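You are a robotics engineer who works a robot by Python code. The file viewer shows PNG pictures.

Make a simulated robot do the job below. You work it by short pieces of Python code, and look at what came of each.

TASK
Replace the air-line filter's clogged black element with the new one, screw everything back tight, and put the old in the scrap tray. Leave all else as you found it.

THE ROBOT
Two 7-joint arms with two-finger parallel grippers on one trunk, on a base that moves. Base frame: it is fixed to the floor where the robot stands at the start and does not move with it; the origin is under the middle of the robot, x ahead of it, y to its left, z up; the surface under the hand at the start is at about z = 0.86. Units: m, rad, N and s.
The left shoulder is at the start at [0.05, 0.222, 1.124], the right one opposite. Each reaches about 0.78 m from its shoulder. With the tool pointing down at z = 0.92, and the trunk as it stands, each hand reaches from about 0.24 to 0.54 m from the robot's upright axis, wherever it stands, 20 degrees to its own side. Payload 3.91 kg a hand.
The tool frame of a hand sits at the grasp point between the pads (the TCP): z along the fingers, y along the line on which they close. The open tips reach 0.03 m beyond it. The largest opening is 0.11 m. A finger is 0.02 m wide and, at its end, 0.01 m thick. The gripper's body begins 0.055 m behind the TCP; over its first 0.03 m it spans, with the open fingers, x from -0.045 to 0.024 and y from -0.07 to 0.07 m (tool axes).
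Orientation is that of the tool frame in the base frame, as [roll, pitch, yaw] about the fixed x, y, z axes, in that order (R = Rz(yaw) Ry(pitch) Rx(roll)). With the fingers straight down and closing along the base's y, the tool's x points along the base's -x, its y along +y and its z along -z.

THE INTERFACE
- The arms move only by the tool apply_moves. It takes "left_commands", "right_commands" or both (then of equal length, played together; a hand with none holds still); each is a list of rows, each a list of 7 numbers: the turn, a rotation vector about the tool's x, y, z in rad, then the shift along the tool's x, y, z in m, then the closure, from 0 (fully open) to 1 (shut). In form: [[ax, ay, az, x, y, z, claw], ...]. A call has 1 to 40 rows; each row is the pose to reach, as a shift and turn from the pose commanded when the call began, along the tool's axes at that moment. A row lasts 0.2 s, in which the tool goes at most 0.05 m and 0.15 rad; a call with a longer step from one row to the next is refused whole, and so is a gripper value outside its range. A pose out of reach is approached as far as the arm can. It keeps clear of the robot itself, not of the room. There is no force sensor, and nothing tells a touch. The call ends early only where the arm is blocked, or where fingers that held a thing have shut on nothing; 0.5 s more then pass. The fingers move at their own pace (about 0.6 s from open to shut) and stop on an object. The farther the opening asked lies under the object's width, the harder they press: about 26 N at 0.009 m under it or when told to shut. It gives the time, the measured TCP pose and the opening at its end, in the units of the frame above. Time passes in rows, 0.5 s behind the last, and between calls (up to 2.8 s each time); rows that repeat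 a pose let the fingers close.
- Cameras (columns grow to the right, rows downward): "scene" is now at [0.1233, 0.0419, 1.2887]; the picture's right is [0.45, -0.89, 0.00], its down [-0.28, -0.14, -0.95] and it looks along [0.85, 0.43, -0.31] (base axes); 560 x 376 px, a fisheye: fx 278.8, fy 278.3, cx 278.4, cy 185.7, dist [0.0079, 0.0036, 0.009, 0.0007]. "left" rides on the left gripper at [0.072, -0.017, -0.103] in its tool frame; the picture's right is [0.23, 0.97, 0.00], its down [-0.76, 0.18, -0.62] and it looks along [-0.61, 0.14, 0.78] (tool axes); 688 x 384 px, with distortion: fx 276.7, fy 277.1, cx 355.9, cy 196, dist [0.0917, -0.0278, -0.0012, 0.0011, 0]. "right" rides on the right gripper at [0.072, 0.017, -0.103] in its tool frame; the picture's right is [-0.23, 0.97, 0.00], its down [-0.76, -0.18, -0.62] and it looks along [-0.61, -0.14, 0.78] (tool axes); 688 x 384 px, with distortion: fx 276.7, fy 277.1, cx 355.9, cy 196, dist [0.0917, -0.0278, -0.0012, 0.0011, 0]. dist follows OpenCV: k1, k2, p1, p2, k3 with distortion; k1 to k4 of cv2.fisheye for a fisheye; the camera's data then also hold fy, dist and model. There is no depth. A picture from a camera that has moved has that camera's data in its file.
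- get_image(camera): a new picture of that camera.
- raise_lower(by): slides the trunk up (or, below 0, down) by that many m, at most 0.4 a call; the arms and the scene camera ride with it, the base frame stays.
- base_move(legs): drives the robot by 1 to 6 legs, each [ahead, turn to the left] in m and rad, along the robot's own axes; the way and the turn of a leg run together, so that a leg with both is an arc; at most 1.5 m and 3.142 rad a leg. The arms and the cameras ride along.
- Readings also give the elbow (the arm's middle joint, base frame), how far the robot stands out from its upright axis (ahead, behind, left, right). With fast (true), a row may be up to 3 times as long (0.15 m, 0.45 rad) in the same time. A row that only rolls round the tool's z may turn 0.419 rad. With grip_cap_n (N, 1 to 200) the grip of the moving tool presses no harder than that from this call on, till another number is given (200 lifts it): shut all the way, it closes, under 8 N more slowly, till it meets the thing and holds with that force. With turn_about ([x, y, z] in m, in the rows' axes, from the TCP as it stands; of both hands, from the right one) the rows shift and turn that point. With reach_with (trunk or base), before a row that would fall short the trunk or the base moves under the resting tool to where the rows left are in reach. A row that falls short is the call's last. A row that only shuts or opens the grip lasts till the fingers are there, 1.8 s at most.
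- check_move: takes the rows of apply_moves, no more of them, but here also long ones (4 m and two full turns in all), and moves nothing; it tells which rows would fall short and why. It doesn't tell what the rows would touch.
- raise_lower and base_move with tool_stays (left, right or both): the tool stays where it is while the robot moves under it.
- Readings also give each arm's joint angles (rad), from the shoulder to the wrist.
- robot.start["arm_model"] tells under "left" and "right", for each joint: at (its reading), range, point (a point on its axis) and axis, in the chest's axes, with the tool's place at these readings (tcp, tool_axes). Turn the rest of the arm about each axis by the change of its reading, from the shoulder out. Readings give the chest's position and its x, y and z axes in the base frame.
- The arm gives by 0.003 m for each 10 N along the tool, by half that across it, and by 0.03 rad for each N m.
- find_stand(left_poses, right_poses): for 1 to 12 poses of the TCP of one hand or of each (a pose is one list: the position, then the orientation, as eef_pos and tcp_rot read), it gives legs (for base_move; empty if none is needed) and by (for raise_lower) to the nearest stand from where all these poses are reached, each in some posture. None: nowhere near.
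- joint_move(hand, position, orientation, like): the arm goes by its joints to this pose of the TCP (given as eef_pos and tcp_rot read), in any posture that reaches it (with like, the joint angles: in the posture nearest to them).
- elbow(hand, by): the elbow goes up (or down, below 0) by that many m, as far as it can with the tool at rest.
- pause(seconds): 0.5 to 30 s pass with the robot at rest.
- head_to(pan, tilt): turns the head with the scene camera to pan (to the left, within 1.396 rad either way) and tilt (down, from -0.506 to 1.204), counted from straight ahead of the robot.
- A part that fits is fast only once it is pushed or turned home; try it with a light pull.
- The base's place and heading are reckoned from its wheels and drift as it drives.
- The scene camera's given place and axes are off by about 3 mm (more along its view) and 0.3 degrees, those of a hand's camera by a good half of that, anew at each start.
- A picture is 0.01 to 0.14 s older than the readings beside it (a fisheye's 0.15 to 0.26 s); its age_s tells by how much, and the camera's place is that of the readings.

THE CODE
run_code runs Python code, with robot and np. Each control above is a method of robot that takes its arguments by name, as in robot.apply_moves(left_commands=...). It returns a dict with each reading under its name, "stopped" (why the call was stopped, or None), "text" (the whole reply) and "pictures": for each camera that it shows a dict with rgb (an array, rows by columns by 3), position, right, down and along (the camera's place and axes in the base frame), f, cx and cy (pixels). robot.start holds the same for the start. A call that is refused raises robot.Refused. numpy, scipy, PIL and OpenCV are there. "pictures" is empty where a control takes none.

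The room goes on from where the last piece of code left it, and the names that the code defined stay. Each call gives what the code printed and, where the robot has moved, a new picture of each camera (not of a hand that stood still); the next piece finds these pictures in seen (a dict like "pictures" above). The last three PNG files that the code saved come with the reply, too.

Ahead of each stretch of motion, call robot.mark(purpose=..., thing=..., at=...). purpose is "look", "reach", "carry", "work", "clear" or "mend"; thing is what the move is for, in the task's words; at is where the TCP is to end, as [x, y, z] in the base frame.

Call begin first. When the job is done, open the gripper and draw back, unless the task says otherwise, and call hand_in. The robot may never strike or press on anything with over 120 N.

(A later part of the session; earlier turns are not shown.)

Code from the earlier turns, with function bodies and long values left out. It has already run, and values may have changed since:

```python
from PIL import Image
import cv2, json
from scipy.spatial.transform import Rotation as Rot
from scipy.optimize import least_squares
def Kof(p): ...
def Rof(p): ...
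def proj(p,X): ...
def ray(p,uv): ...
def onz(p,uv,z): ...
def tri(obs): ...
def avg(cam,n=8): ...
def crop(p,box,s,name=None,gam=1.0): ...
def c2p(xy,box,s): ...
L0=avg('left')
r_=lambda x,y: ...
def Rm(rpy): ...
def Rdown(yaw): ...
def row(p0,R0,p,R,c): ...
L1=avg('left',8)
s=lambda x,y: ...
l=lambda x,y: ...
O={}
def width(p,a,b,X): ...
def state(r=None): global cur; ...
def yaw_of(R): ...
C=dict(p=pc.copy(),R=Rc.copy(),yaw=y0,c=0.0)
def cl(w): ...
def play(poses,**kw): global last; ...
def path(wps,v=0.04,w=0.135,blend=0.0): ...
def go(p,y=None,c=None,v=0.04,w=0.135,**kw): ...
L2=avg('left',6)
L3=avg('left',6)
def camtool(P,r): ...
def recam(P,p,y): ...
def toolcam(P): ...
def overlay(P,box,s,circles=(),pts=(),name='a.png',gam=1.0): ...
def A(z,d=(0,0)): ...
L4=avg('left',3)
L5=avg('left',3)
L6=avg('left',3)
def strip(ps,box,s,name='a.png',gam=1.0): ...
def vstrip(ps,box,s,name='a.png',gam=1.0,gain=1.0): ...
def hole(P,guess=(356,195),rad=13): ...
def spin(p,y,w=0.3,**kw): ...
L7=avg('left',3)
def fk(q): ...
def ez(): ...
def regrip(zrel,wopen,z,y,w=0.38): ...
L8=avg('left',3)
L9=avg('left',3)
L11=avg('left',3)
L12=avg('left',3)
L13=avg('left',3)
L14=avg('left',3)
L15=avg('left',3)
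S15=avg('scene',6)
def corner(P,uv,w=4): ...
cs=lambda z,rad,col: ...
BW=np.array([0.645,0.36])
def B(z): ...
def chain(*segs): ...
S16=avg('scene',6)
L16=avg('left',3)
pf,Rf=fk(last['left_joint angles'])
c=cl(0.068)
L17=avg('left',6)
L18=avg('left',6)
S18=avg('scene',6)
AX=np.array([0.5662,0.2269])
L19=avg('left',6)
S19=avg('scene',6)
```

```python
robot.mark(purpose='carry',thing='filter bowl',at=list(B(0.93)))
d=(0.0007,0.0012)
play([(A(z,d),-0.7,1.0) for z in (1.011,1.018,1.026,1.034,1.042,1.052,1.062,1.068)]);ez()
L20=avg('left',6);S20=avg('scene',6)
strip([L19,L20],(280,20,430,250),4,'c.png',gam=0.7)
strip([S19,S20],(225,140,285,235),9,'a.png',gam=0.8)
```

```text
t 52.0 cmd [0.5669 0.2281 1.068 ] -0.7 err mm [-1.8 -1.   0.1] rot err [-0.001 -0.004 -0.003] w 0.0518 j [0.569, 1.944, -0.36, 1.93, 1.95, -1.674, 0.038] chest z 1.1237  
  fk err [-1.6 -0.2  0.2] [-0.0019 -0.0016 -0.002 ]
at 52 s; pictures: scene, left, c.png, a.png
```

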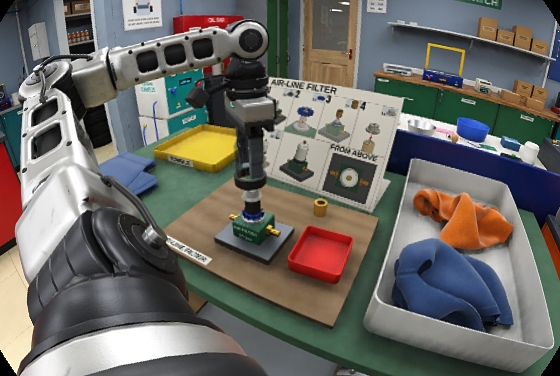

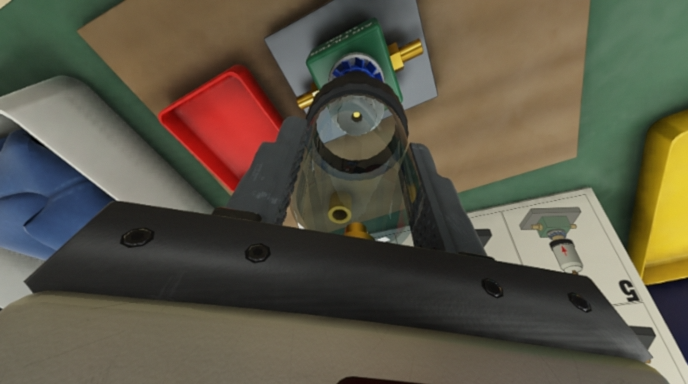

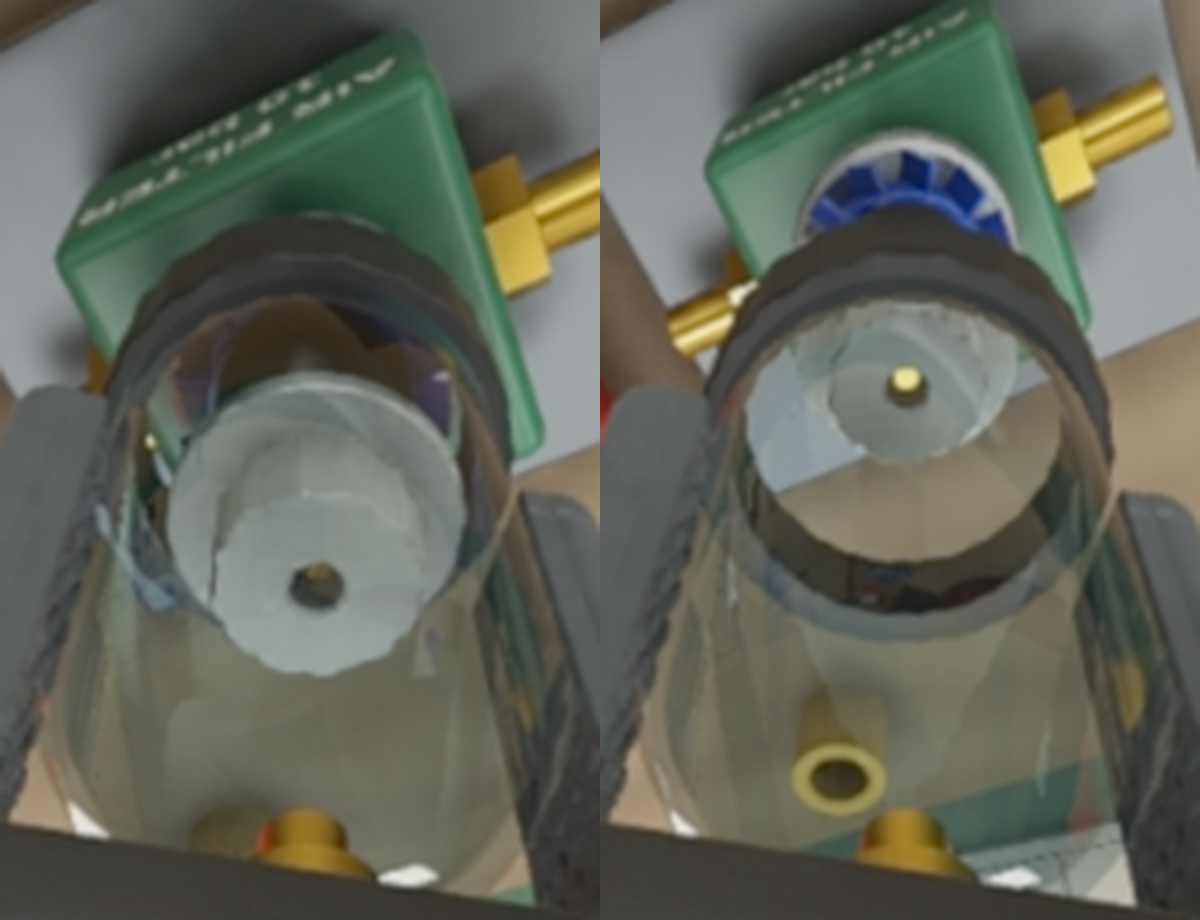

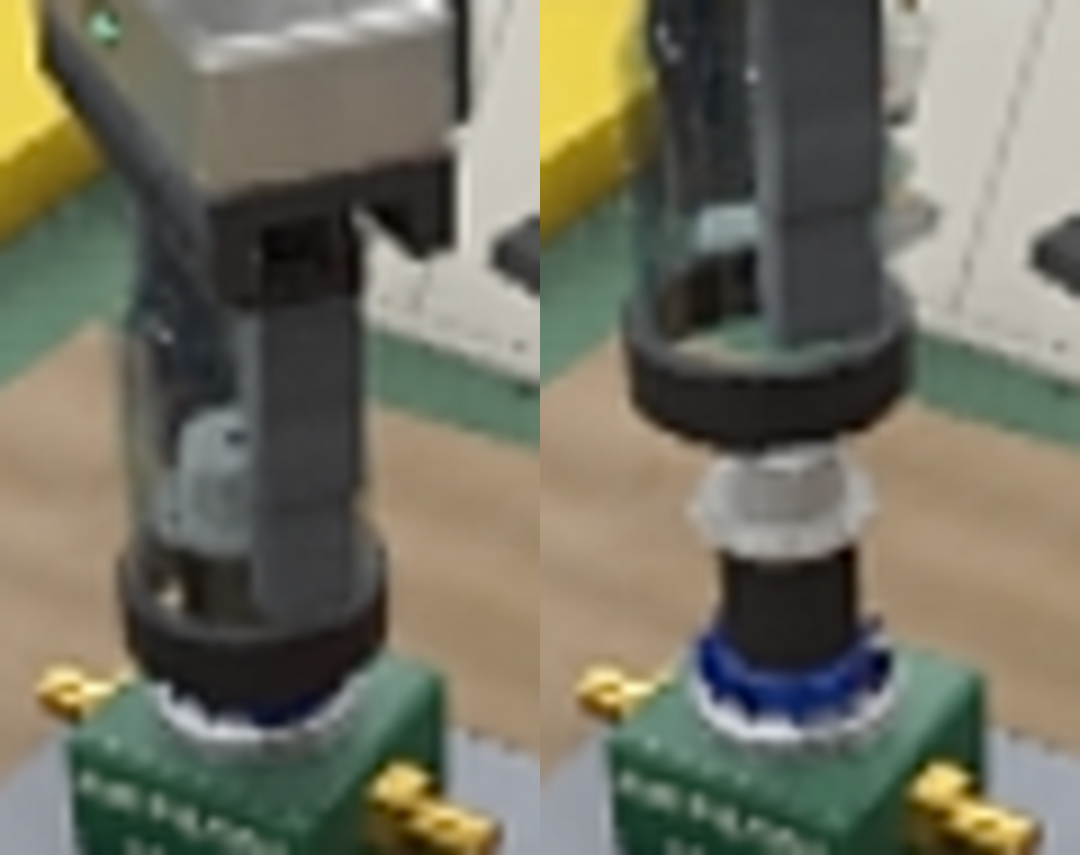

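```python
y=-0.7
mid=np.r_[AX+0.55*(BW-AX),1.072]
play(path([(mid,y,1),(B(1.02),y,1),(B(0.94),y,1)],v=0.028,blend=1.0)+[(B(0.934),y,1),(B(0.931),y,1),(B(0.9285),y,1)]);ez()
S21=avg('scene',6);L21=avg('left',3)
crop(S21,(170,130,300,260),7,'a.png')
strip([L20,L21],(280,60,430,250),4,'c.png',gam=0.7)
```

```text
t 55.0 cmd [0.645  0.36   0.9285] -0.7 err mm [-2.3  1.2  0.2] rot err [-0.001 -0.004 -0.003] w 0.0518 j [0.56, 1.81, -0.831, 1.459, 1.808, -1.342, -0.466] chest z 1.1237  
  fk err [-0.5  0.4  0.2] [-0.0017 -0.0007 -0.0018]
at 55 s; pictures: scene, left, a.png, c.png
```

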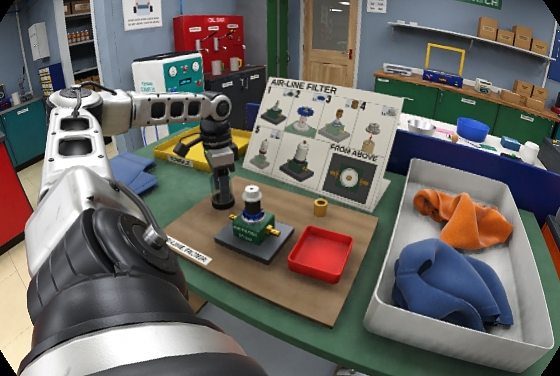

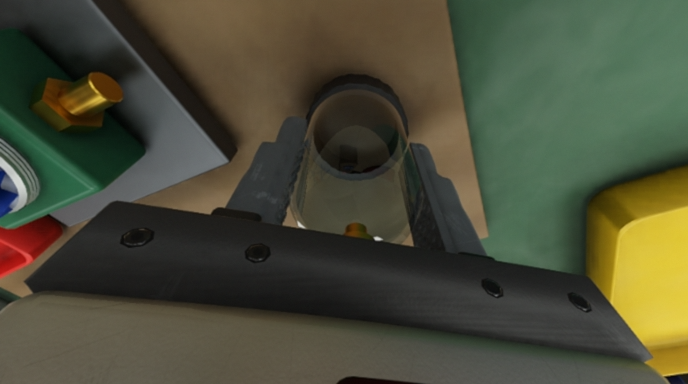

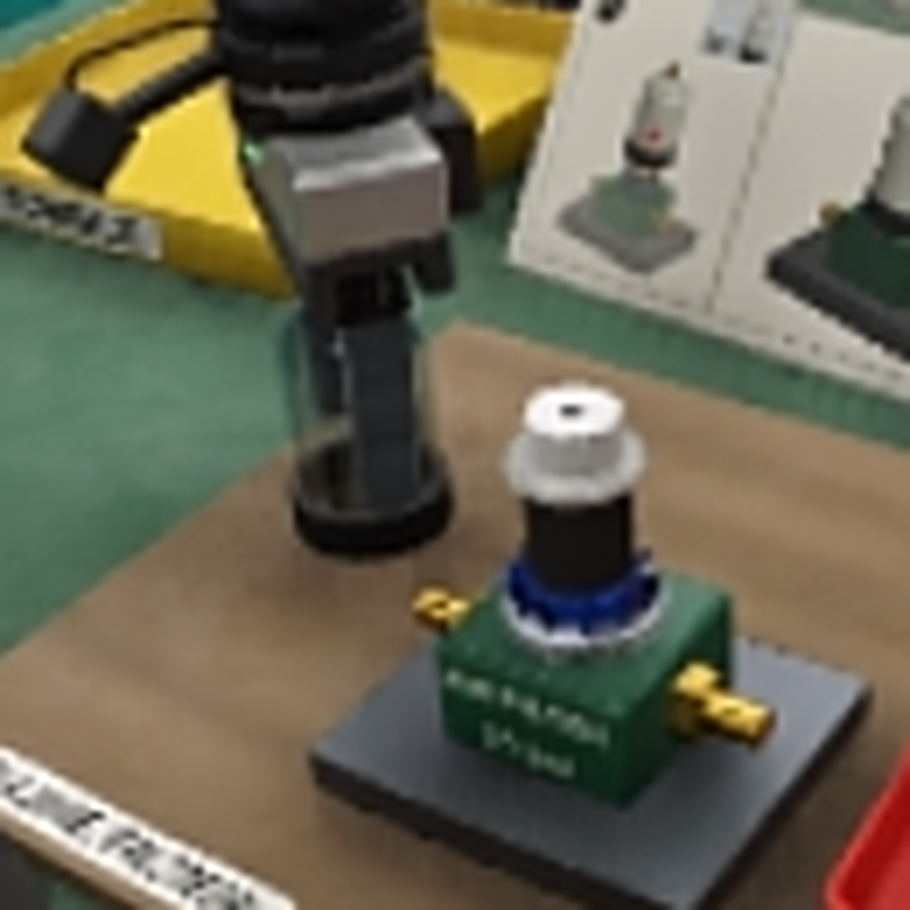

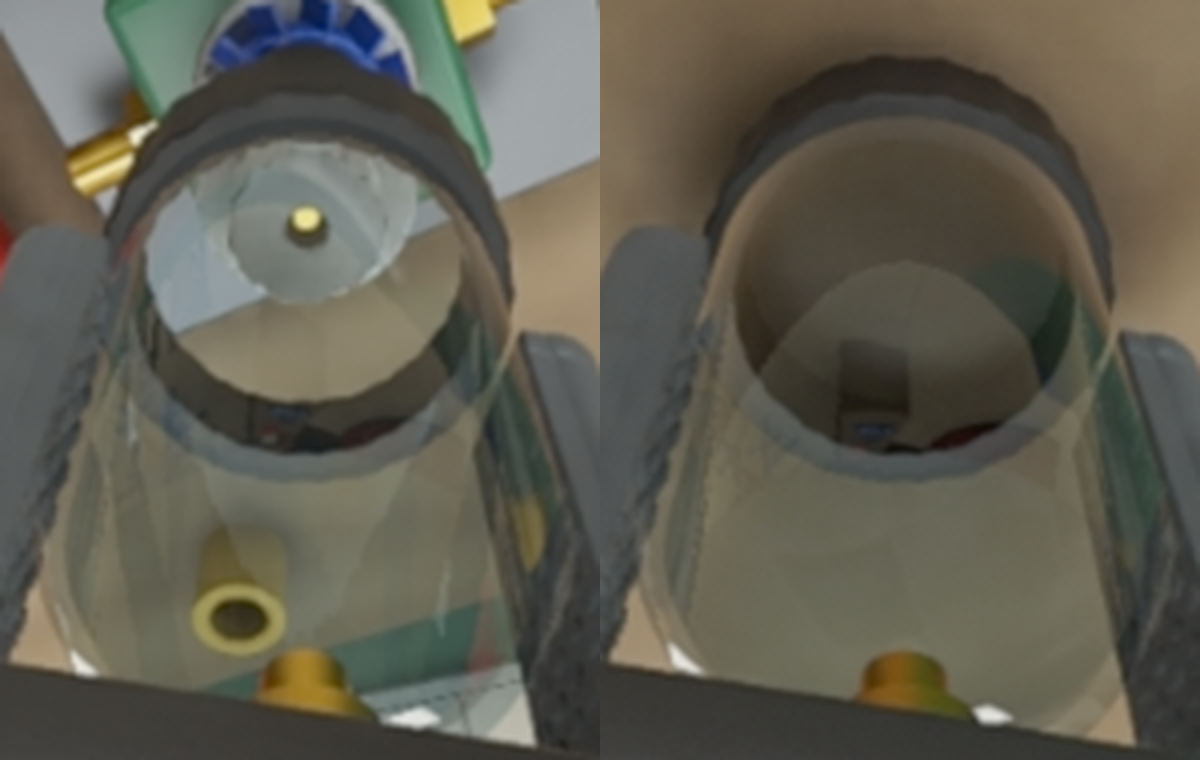

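```python
play([(B(0.9262),y,1)]);ez()
L22=avg('left',3)
def shift(P,Q,box):
    a=P['rgb'][box[1]:box[3],box[0]:box[2]].mean(2).astype(np.float32);b=Q['rgb'][box[1]:box[3],box[0]:box[2]].mean(2).astype(np.float32)
    W=np.eye(2,3,dtype=np.float32);cc,W=cv2.findTransformECC(a,b,W,cv2.MOTION_TRANSLATION,(3,100,1e-6),None,3);return W[:,2],round(cc,3)
print(shift(L21,L22,(30,60,140,140)),shift(L21,L22,(310,68,405,110)))
```

```text
t 55.5 cmd [0.645  0.36   0.9262] -0.7 err mm [-2.1  0.8  2.2] rot err [-0.    -0.003 -0.003] w 0.0518 j [0.56, 1.806, -0.829, 1.457, 1.805, -1.344, -0.464] chest z 1.1237  
  fk err [ 0.  -0.1  1.9] [-0.0018 -0.     -0.0011]
(array([-0.296, -0.674], dtype=float32), 0.997) (array([0.0018, 0.0232], dtype=float32), 1.0)
at 56 s; pictures: scene
```

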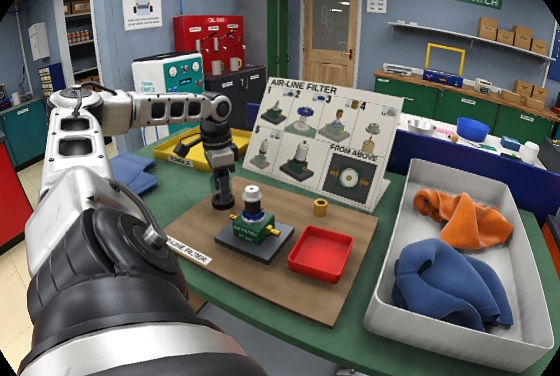

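```python
AX=np.array([0.5662,0.2270])
robot.mark(purpose='clear',thing='filter bowl',at=list(B(1.02)))
c=cl(0.072)
play([(B(0.928),y,1),(B(0.928),y,c),(B(0.945),y,c),(B(0.975),y-0.1,c),(B(1.005),y-0.22,c),(B(1.025),y-0.35,c)])
L23=avg('left',3);P23=dict(C)
robot.mark(purpose='reach',thing='element retaining nut',at=list(A(1.013)))
c=cl(0.05)
wps=[(np.r_[AX+0.5*(BW-AX),1.06],-2.3,c),(A(1.04),-3.55,c)]
try: play(path(wps,w=0.28,blend=1.5))
except robot.Refused as e:
    print(e); play(path(wps,w=0.14,blend=1.5))
ez()
L24=avg('left',6);S24=avg('scene',6);print(hole(L24,(355,135),9))
crop(L24,(260,30,450,200),6,'a.png')
crop(S24,(190,130,300,260),7,'b.png')
```

```text
t 57.9 cmd [0.645 0.36  1.025] -1.05 err mm [-0.3 -0.1 -1.3] rot err [-0.001 -0.002 -0.002] w 0.0716 j [0.572, 1.84, -0.555, 1.414, 1.789, -1.637, -0.817] chest z 1.1237  
row 1 steps farther than a row can; nothing moved
t 61.9 cmd [0.5662 0.227  1.04  ] -3.55 err mm [ 1.1 -0.9 -0.5] rot err [ 0.004  0.005 -0.001] w 0.0516 j [0.796, 1.805, -0.56, 1.957, 1.819, -1.742, -2.761] chest z 1.1237  
  fk err [ 2.1 -0.3  0. ] [0.004  0.0038 0.0003]
[354.0368 137.0857   5.518 ]
at 62 s; pictures: scene, left, a.png, b.png
```

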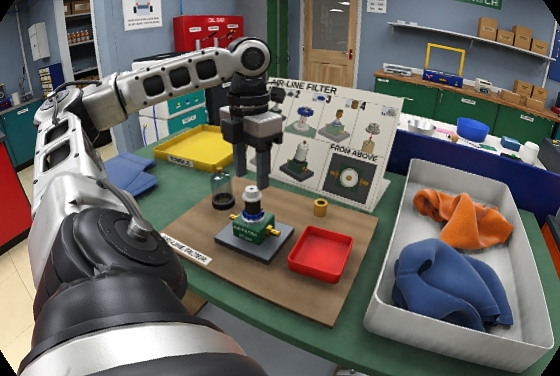

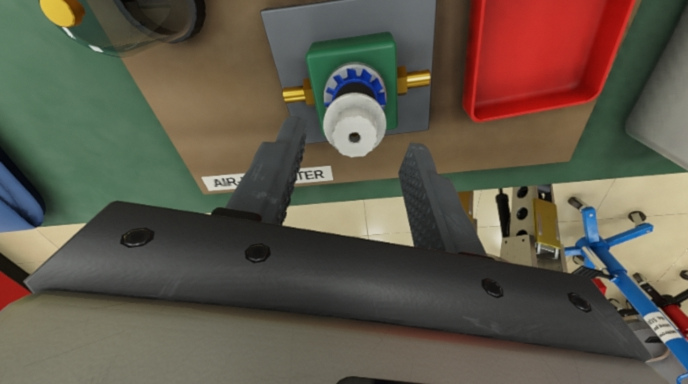

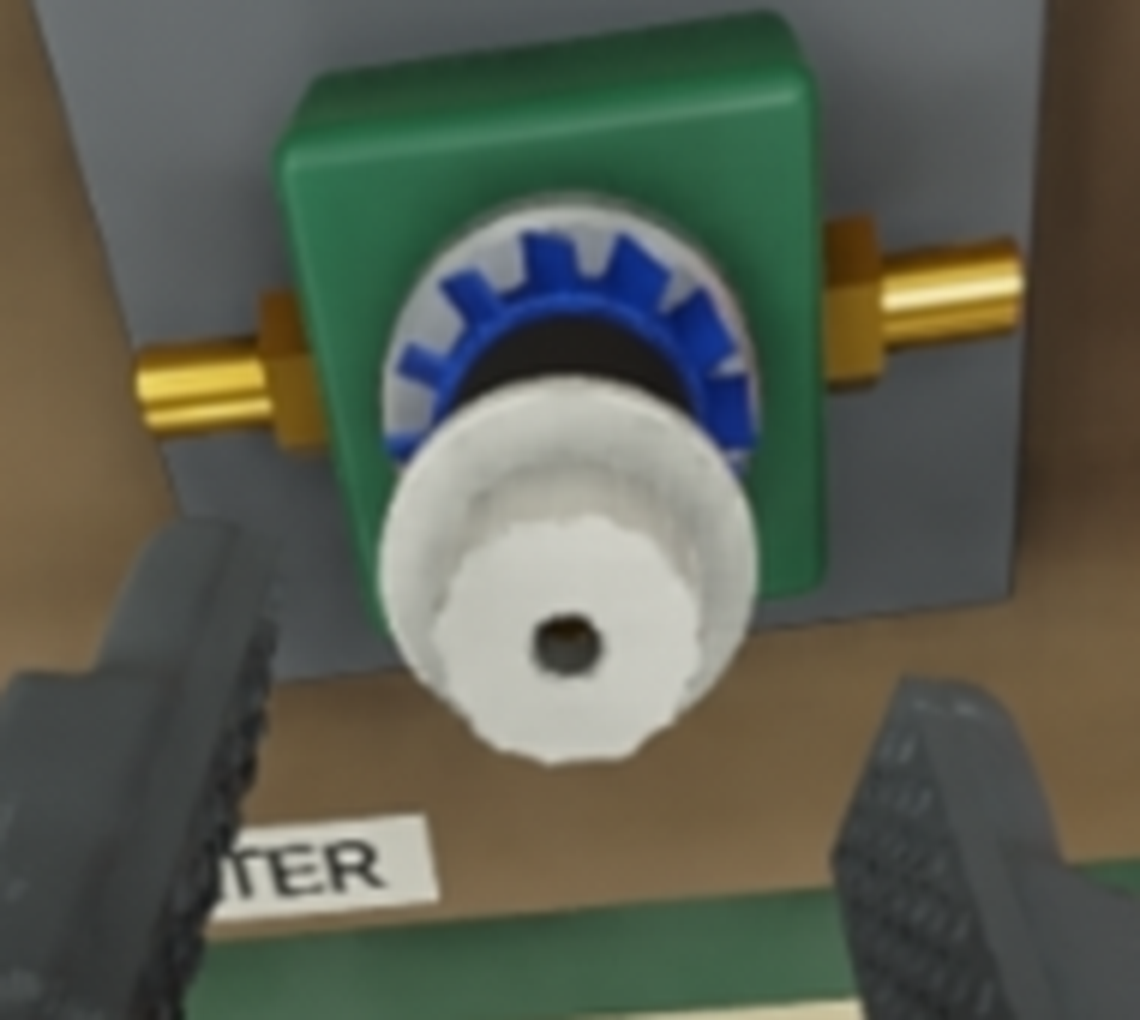

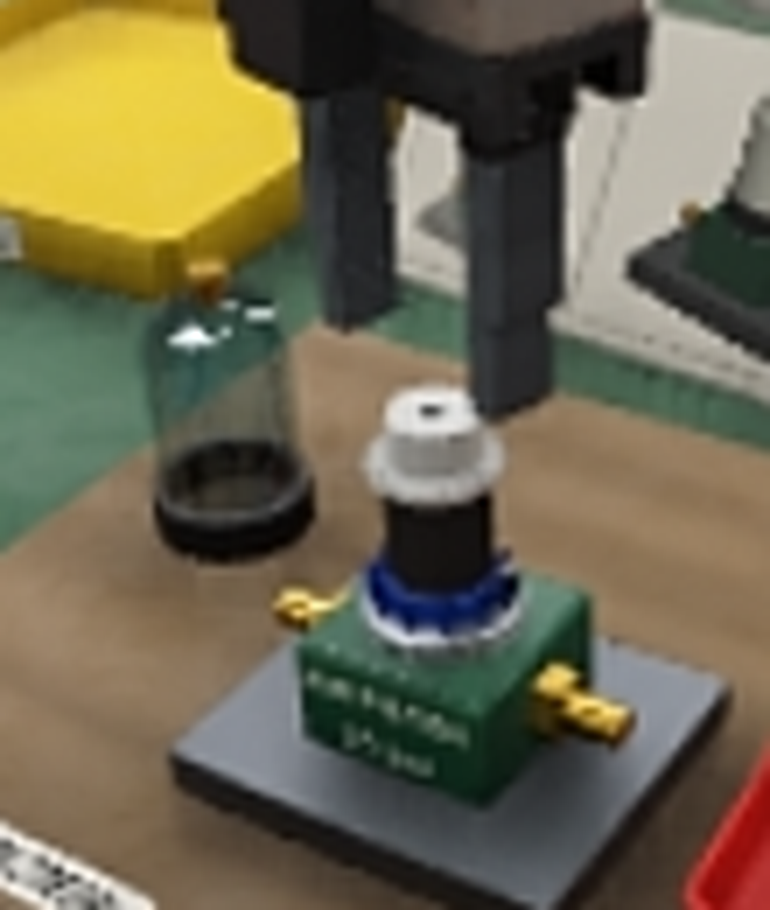

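```python
HO=[(L2,O['nut'][2][1]),(L3,O['nut'][3][1]),(L1,O['nut'][1][1])]
for P,g in [(L4,195),(L5,195),(L6,195),(L7,193),(L8,190),(L9,188),(L11,189),(L12,188),(L13,186),(L14,184),(L15,181),(L17,186),(L18,177),(L19,166)]:
    HO.append((P,hole(P,(356,g))[:2]))
HO+=[(L24,hole(L24,(355,135),9)[:2]),(L16,c2p((378,651),(250,10),7)),(L20,c2p((308,385),(280,20),4))]
KO=[O['knob'][1],O['knob'][2],O['knob'][3]]
B1=[corner(L15,(622,195)),corner(L1,(612,153)),corner(L7,(27,157)),corner(L17,(628,198)),corner(L18,(622,191)),corner(L19,(617,186)),corner(L20,(577,157)),corner(L16,(540,149)),corner(L21,(485,237))]
B2=[corner(L12,(118,193)),corner(L2,(252,206)),corner(L3,(549,176)),corner(L24,(569,160)),corner(L20,(79,32)),corner(L19,(14,43)),corner(L16,(49,23))]
def corr(P,x):
    Q=dict(P);R=Rof(P);Q['position']=P['position']+R.T@x[:3];A_=Rot.from_rotvec(x[3:6]).as_matrix()@R;Q['right'],Q['down'],Q['along']=A_;return Q
sets=[HO,KO,B1,B2]
def res(x):
    e=[]
    for i,S_ in enumerate(sets):
        for P,uv in S_: e+=list(proj(corr(P,x),x[6+3*i:9+3*i])[0]-uv)
    return np.r_[e,x[:3]/0.002,x[3:6]/0.0035]
x0=np.r_[np.zeros(6),0.566,.227,.993,.566,.227,1.026,.7836,.4154,.87,.43,.014,.87]
sol=least_squares(res,x0,x_scale=1e-3,loss='soft_l1');XC=sol.x
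print(XC[:6]);print(XC[6:].reshape(-1,3));print(np.round(sol.fun[:-6].reshape(-1,2),1).tolist())
print(np.sqrt(np.diag(np.linalg.inv(sol.jac.T@sol.jac))))
def TC(P): return corr(toolcam(P),XC)
print(proj(TC(L24),[[0,0,z] for z in (0,0.01,0.02,0.03,0.047,0.06)]))
T=TC(L24);zh=1.04-XC[8]
h=onz(T,hole(L24,(355,135),9)[:2],zh);print('hole in tool',h)
ck=lambda dz,r,col:([h[0],h[1],zh+dz],r,col)
overlay(T,(260,30,450,200),6,[ck(0,.0135,'red'),ck(.012,.0135,'orange'),ck(.012,.02,'red'),ck(.015,.02,'green'),ck(.045,.015,'yellow'),ck(.058,.024,'cyan')],pts=[[x,y,0.03] for x in(-.01,.01) for y in(-.0258,.0258)])
```

```text
[ 0.0001  0.0012  0.0008  0.0028 -0.0007  0.    ]
[[0.5667 0.2264 0.9963]
 [0.5665 0.2263 1.0293]
 [0.78   0.4123 0.8727]
 [0.4317 0.0142 0.8725]]
[[0.6, -1.2], [0.4, -0.2], [0.2, 0.0], [0.8, 0.8], [-0.7, 0.0], [-2.9, 0.1], [-2.1, 0.3], [2.7, -1.3], [1.6, -0.3], [-1.8, -0.0], [-0.1, -0.9], [-0.3, 1.1], [0.7, -0.5], [0.8, -1.5], [-1.1, -0.1], [-0.5, 0.7], [0.3, 0.1], [0.6, 0.4], [0.5, 1.5], [-0.8, 3.1], [-0.0, 0.5], [0.1, -0.9], [0.5, 0.3], [0.7, -0.9], [0.3, -0.2], [-0.8, 0.6], [-0.6, -0.0], [-1.0, -0.1], [0.1, -0.7], [-0.1, 0.8], [0.4, 0.1], [-0.3, -0.1], [-0.3, -1.7], [1.1, -0.4], [0.1, 0.1], [0.3, 0.8], [-0.4, 0.4], [-0.2, -0.2], [0.8, 0.6]]
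[0.0003 0.0016 0.0019 0.003  0.0019 0.0023 0.0002 0.0002 0.0024 0.0004
 0.0004 0.0025 0.0015 0.0008 0.0027 0.0014 0.0018 0.0033]
[[355.6355 178.1882]
 [355.642  166.2773]
 [355.6486 155.6496]
 [355.6553 146.1016]
 [355.6663 131.9071]
 [355.6745 122.4728]]
hole in tool [-0.0018 -0.0005  0.0437]
at 62 s; pictures: a.png
```

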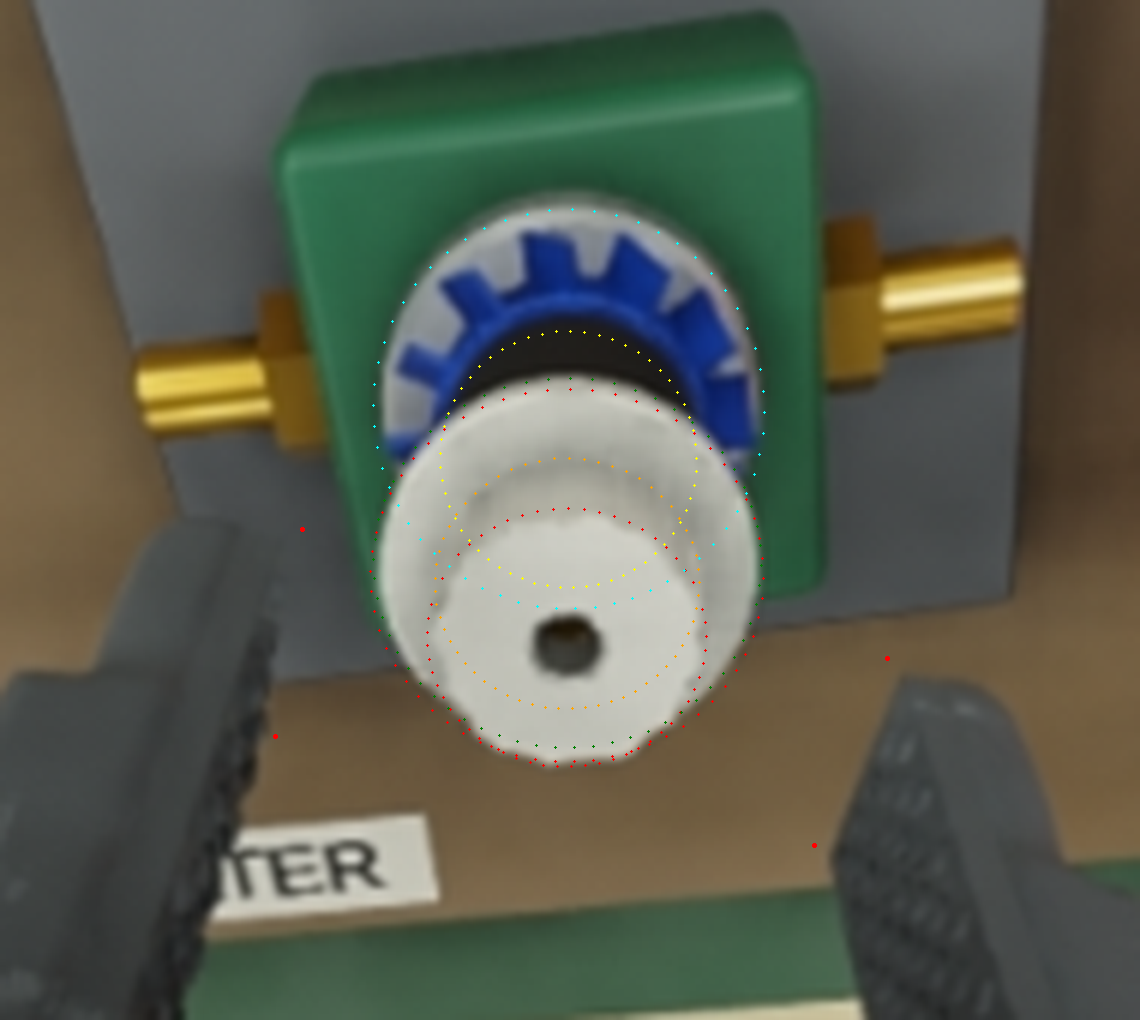

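```python
def grid(items,s,name,gam=0.7):
    ims=[crop(p,b,s,gam=gam) for p,b in items];W=Image.new('RGB',(sum(i.width for i in ims),ims[0].height));x=0
    for i in ims: W.paste(i,(x,0));x+=i.width
    W.save(name)
grid([(L0,(440,145,480,195)),(L3,(422,140,462,190)),(L24,(390,133,430,183))],12,'a.png')
grid([(L0,(215,95,255,155)),(L3,(238,100,278,160)),(L21,(275,110,315,170))],12,'b.png')
pm=np.array(last['left_eef_pos']);Rr=Rm(last['left_tcp_rot'])
cs=lambda z,rad,col:([0.5657,0.2277,z],rad,col)
overlay(S24,(225,150,285,230),12,[cs(.9935,.013,'red'),cs(.9815,.013,'orange'),cs(.9815,.02,'red'),cs(.9785,.02,'green'),cs(.945,.0155,'yellow'),cs(.932,.024,'cyan')],pts=[pm+Rr@[x,y,0.03] for x in(-.01,.01) for y in(-.0258,.0258,-.0358,.0358)],name='c.png')
```

```text
at 62 s; pictures: a.png, b.png, c.png
```

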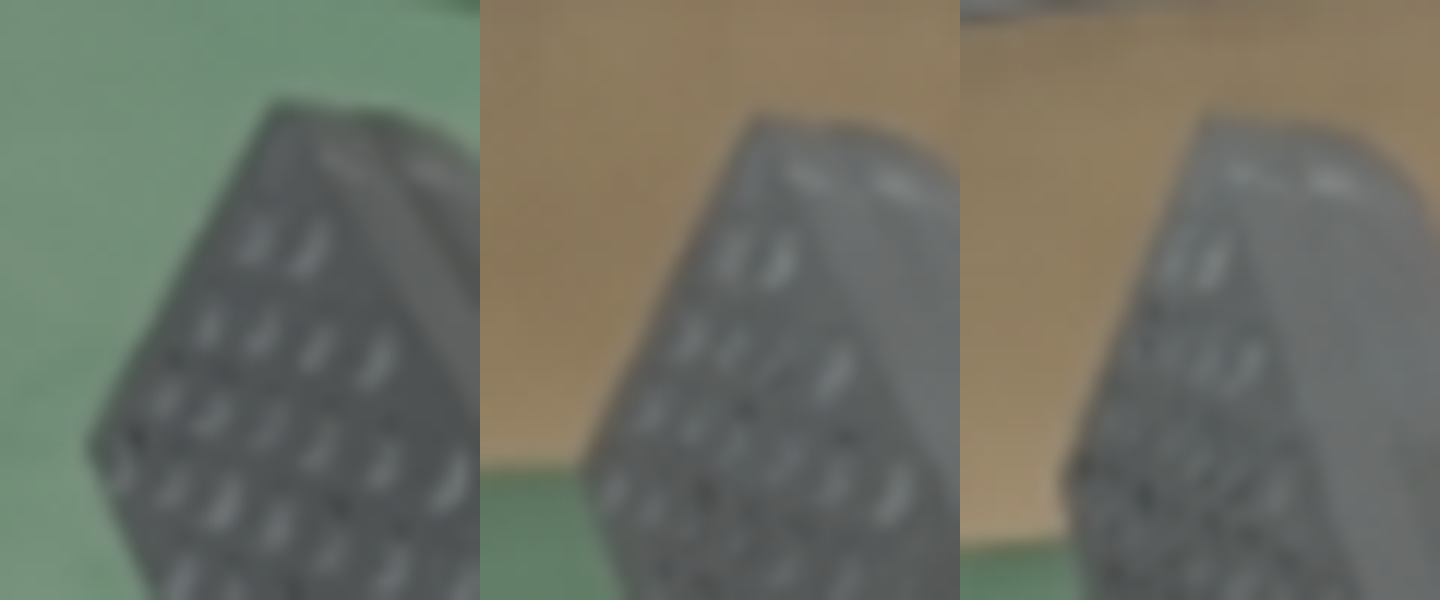

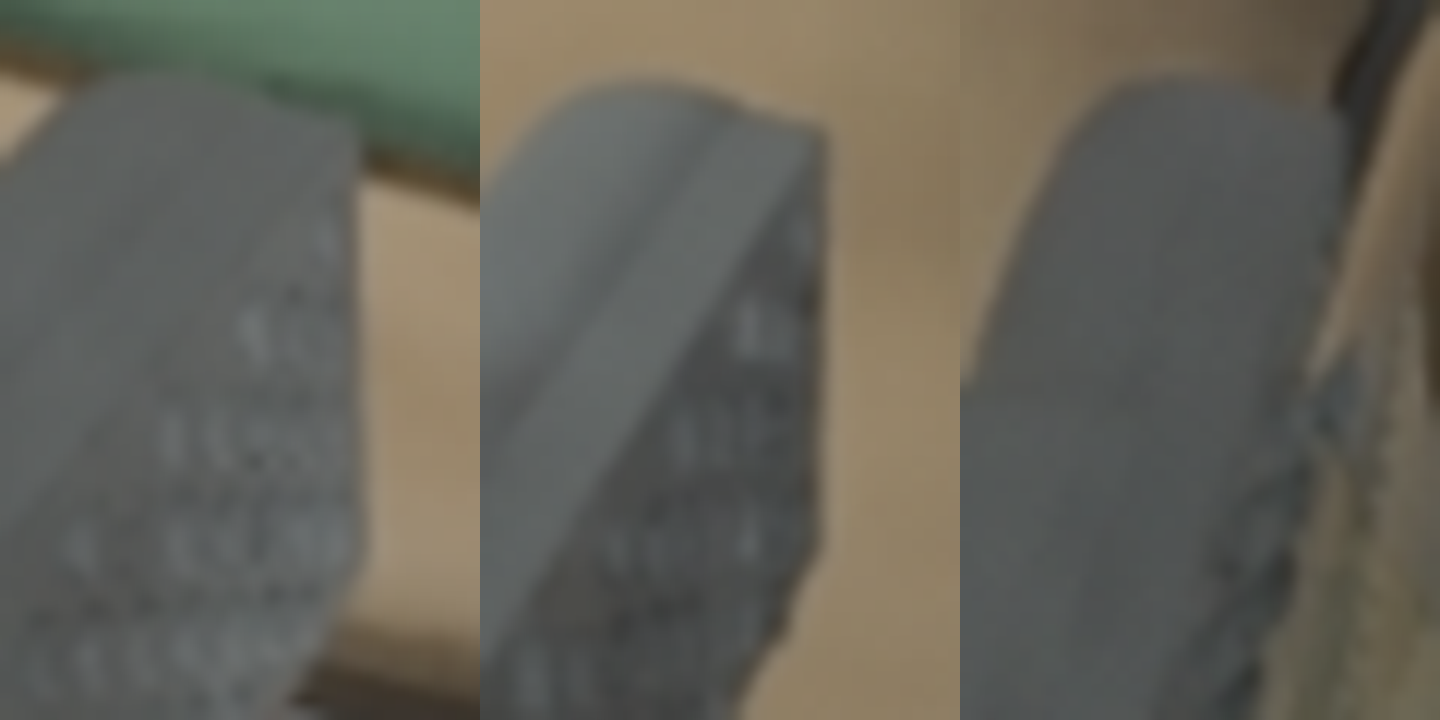

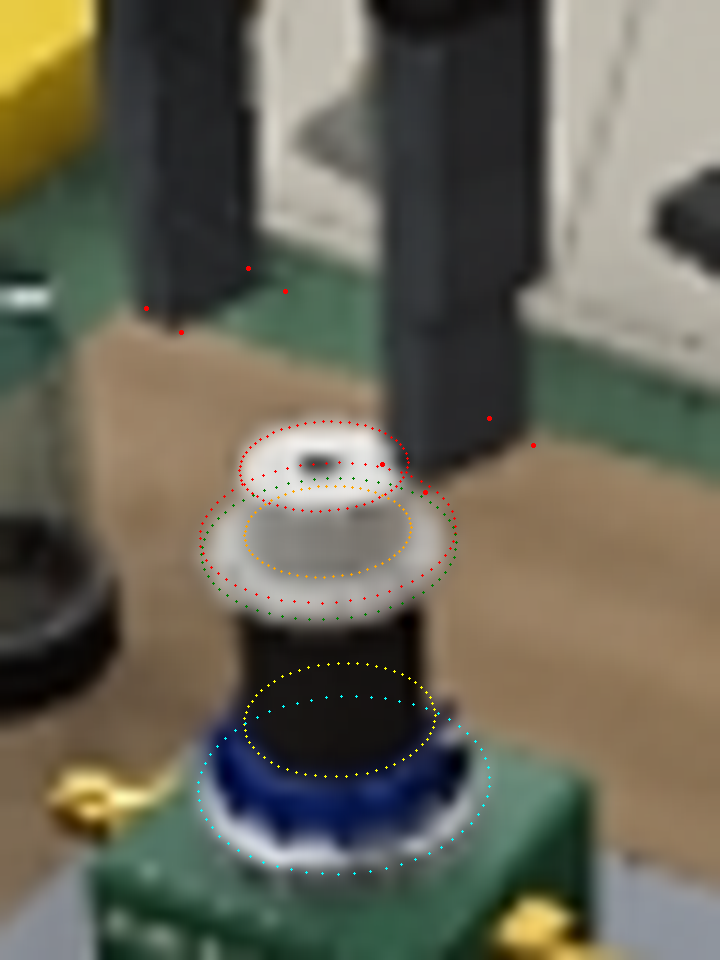

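```python
def shifted(dy):
    Q=dict(T);Q['position']=T['position']-np.array([0,dy,0]);return Q
W3=[0.1098,0.0898,0.0516]
bx=[(440,145),(422,140),(390,133)]
print(tri([(shifted(w/2),c2p(uv,b,12)) for w,uv,b in zip(W3,[(272,98),(273,110),(240,112)],bx)]))
print(tri([(shifted(w/2),c2p(uv,b,12)) for w,uv,b in zip(W3,[(86,445),(98,468),(98,478)],bx)]))
bx=[(215,95),(238,100),(275,110)]
print(tri([(shifted(-w/2),c2p(uv,b,12)) for w,uv,b in zip([.1098,.0898,.0518],[(360,122),(350,128),(388,116)],bx)]))
```

```text
(array([0.0106, 0.0003, 0.0264]), [array([-0. , -0.1]), array([-0. ,  0.2]), array([ 0. , -0.2])])
(array([-0.0084,  0.0003,  0.0259]), [array([-0.2,  0.1]), array([0.2, 0. ]), array([-0. , -0.1])])
(array([ 0.0105, -0.0011,  0.0265]), [array([0. , 0.1]), array([-0. , -0.2]), array([-0. ,  0.1])])
at 62 s; pictures: none, as the robot has not moved
```

```python
ZN=XC[8]
def zact(): return (fk(last['left_joint angles'])[0][2]*2+last['left_eef_pos'][2])/3
def off(P,ztop,rad=10):
    zh=zact()-ztop;g=proj(T,[0,0,zh])[0];uv=hole(P,g,rad);h=onz(T,uv[:2],zh)
    d=C['R']@np.array([h[0],h[1]+0.0003,0]);print('  hole px',np.round(uv,2),'tool mm',np.round(h*1e3,1),'base mm',np.round(d[:2]*1e3,1));return d[:2]
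AX=np.array([0.5652,0.2273])
c=cl(0.042)
play([(A(1.03),-3.55,c),(A(1.018),-3.55,c),(A(1.012),-3.55,c)]);ez()
L25=avg('left',6);S25=avg('scene',6);d=off(L25,ZN)
crop(L25,(280,50,430,220),6,'a.png')
crop(S25,(225,150,285,230),12,'b.png')
```

```text
t 62.9 cmd [0.5652 0.2273 1.012 ] -3.55 err mm [-0.4 -0.9  1.2] rot err [ 0.004  0.005 -0.001] w 0.0417 j [0.787, 1.838, -0.656, 1.995, 1.803, -1.634, -2.768] chest z 1.1237  
  fk err [ 0.8 -0.5  1.7] [ 0.005   0.0046 -0.0014]
  hole px [352.86 157.99   6.28] tool mm [-0.1 -1.4 17.2] base mm [0.4 1.1]
at 63 s; pictures: scene, left, a.png, b.png
```

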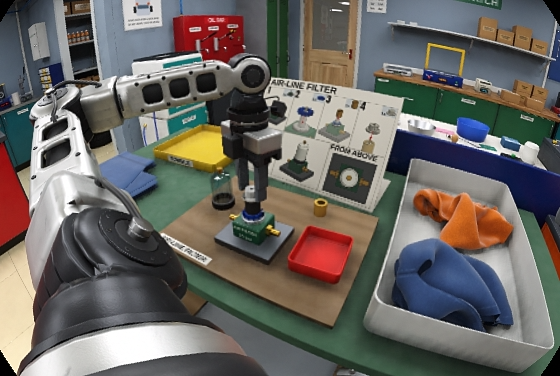

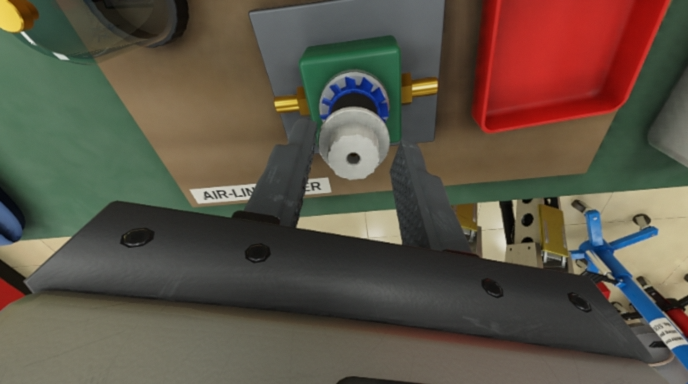

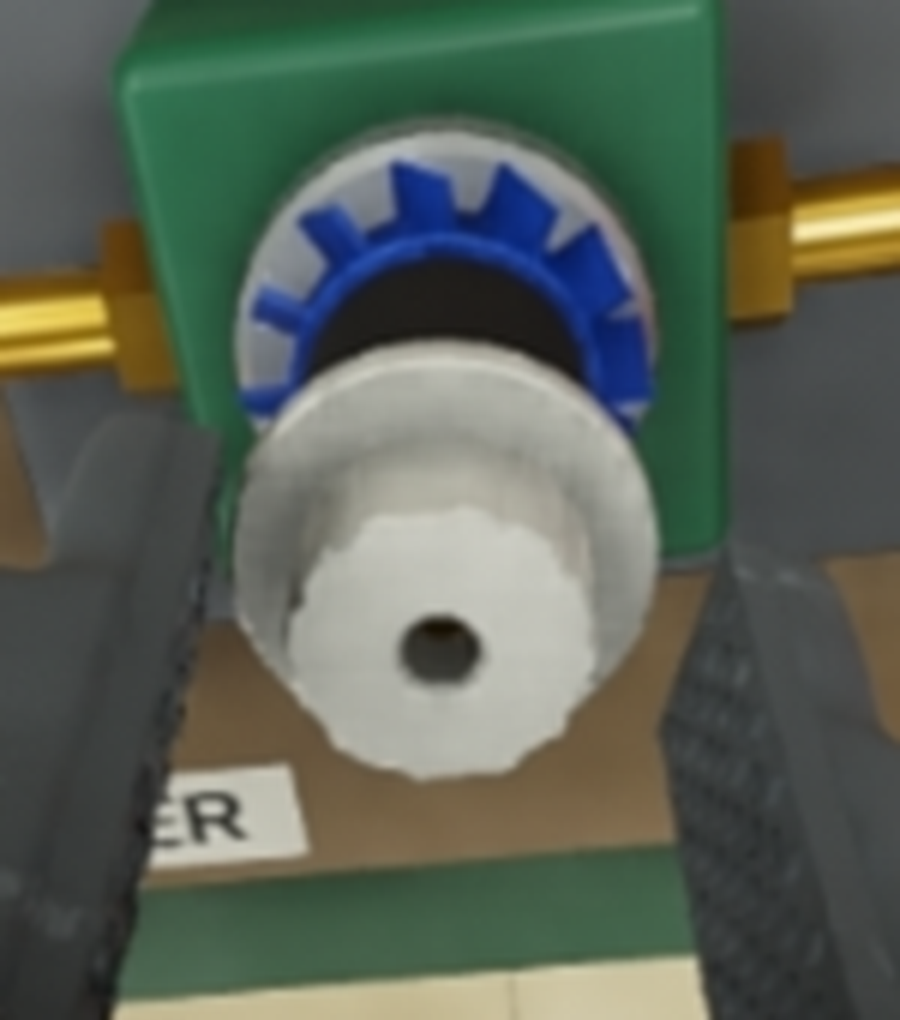

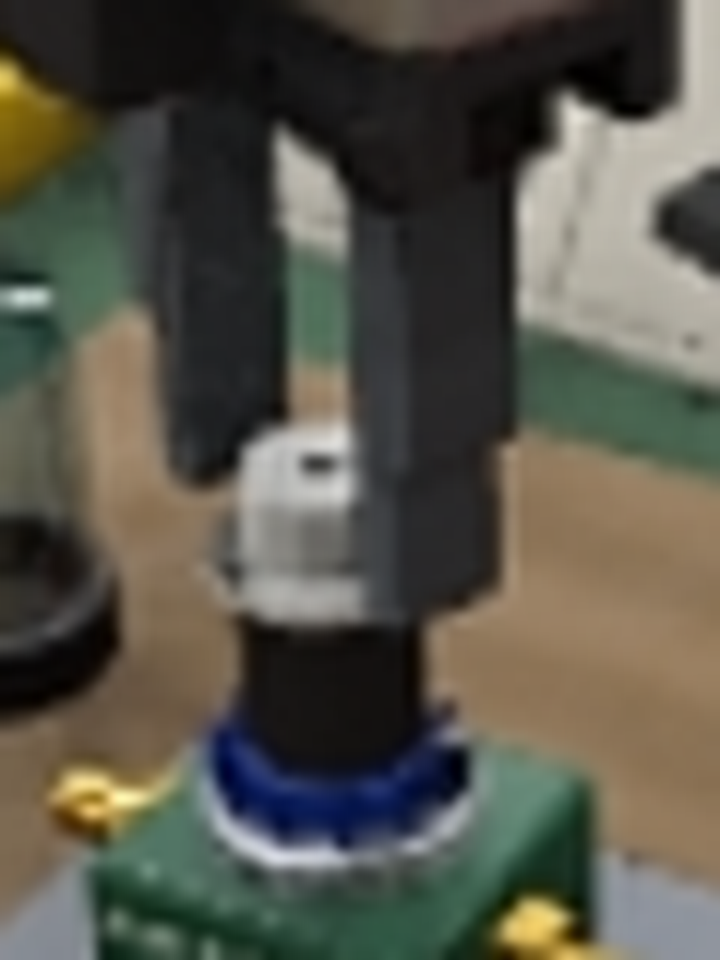

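```python
AX=np.array([0.5657,0.2279])
play([(A(1.0112),-3.55,c),(A(1.0115),-3.55,1.0)]);ez()
L26=avg('left',4);off(L26,ZN)
robot.mark(purpose='work',thing='element retaining nut',at=list(A(1.014)))
spin(A(1.0135),-1.7,w=0.22);ez()
L27=avg('left',4);off(L27,ZN)
strip([L26,L27],(295,55,415,200),6)
```

```text
t 63.5 cmd [0.5657 0.2279 1.0115] -3.55 err mm [ 0.5 -0.3  1.4] rot err [0.002 0.001 0.001] w 0.0246 j [0.787, 1.841, -0.663, 1.991, 1.803, -1.625, -2.772] chest z 1.1238  
  fk err [ 1.4 -0.   1. ] [0.002  0.0031 0.0019]
  hole px [355.1  160.36   6.28] tool mm [-0.6 -0.1 16.3] base mm [-0.6  0.1]
t 65.9 cmd [0.5657 0.2279 1.0135] -1.7 err mm [ 0.4  0.1 -0.3] rot err [-0.002  0.001  0.007] w 0.0246 j [0.663, 1.899, -0.588, 1.995, 1.847, -1.555, -0.935] chest z 1.1237  
  fk err [ 0.7 -0.2 -0.3] [-0.0011 -0.0002  0.0062]
  hole px [355.42 160.74   6.09] tool mm [-1.1  0.1 16.9] base mm [ 0.3 -1.2]
at 66 s; pictures: scene, left, a.png
```

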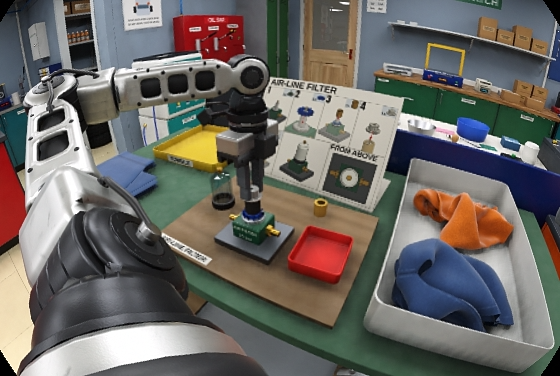

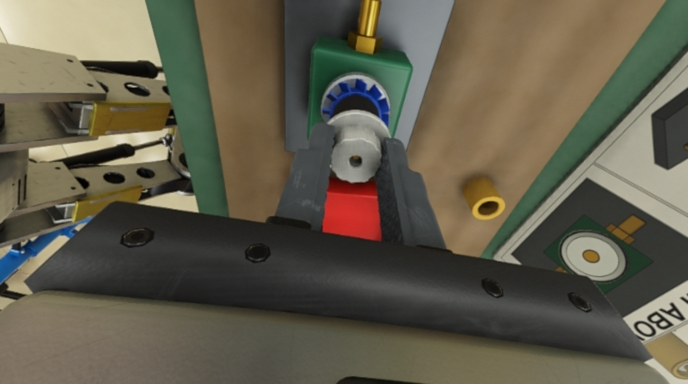

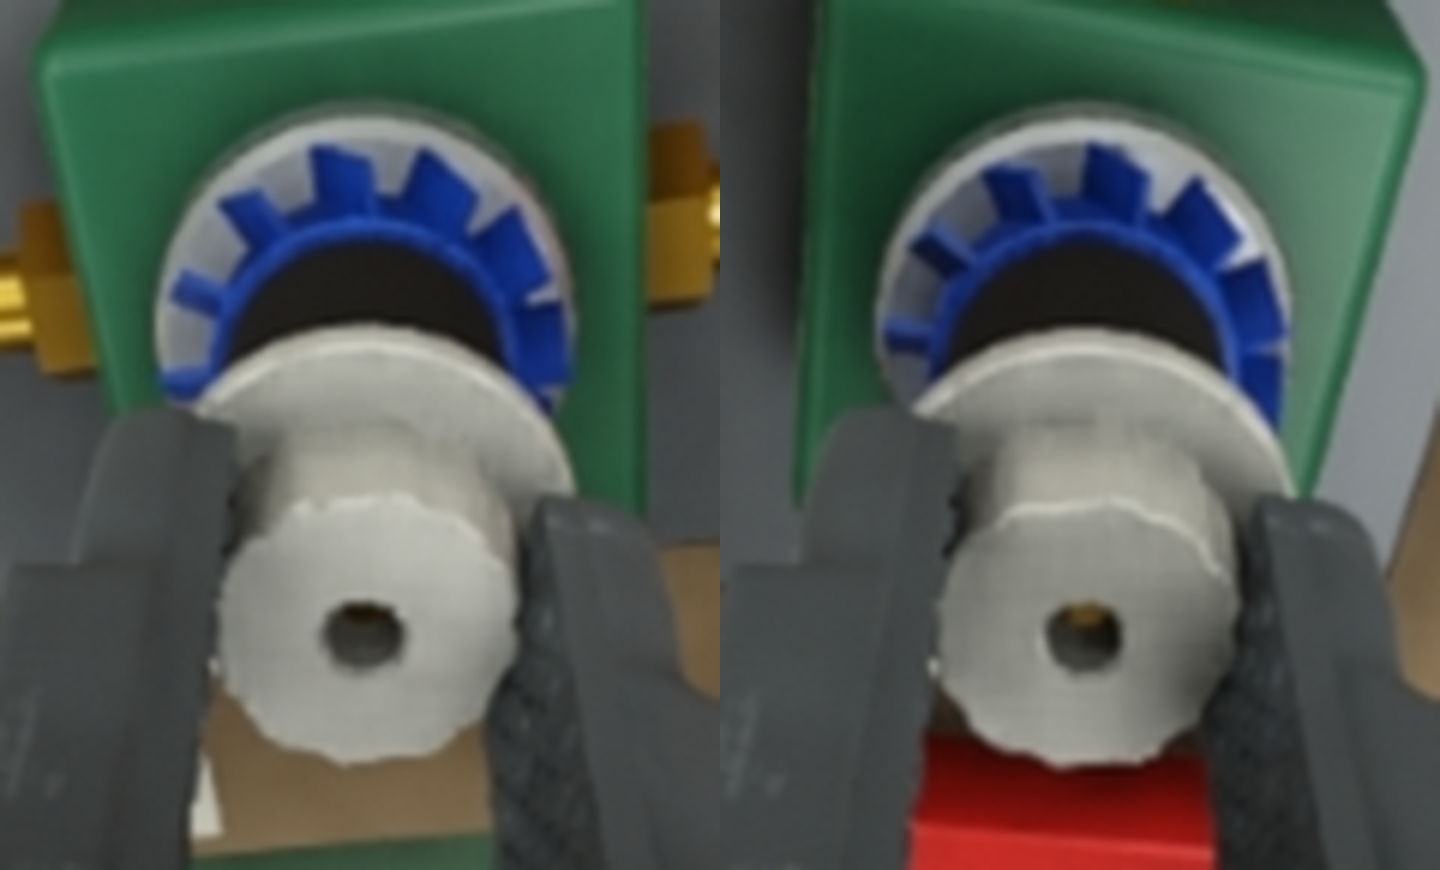

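```python
AX=np.array([0.5659,0.2274])
spin(A(1.0165),2.0);ez()
L28=avg('left',4);off(L28,ZN);print(zact())
strip([L27,L28],(295,55,415,200),6)
```

```text
t 69.0 cmd [0.5659 0.2274 1.0165] 2.0 err mm [-0.1 -1.5 -2.9] rot err [-0.003  0.002 -0.001] w 0.0242 j [0.243, 2.244, -0.482, 1.991, 2.142, -1.189, 2.587] chest z 1.1232  
  fk err [ 0.5 -0.3 -2.2] [-0.005   0.0043  0.    ]
  hole px [354.8  160.76   6.27] tool mm [-1.7 -0.  17.7] base mm [-0.9  1.4]
1.01404511023349
at 69 s; pictures: scene, left, a.png
```

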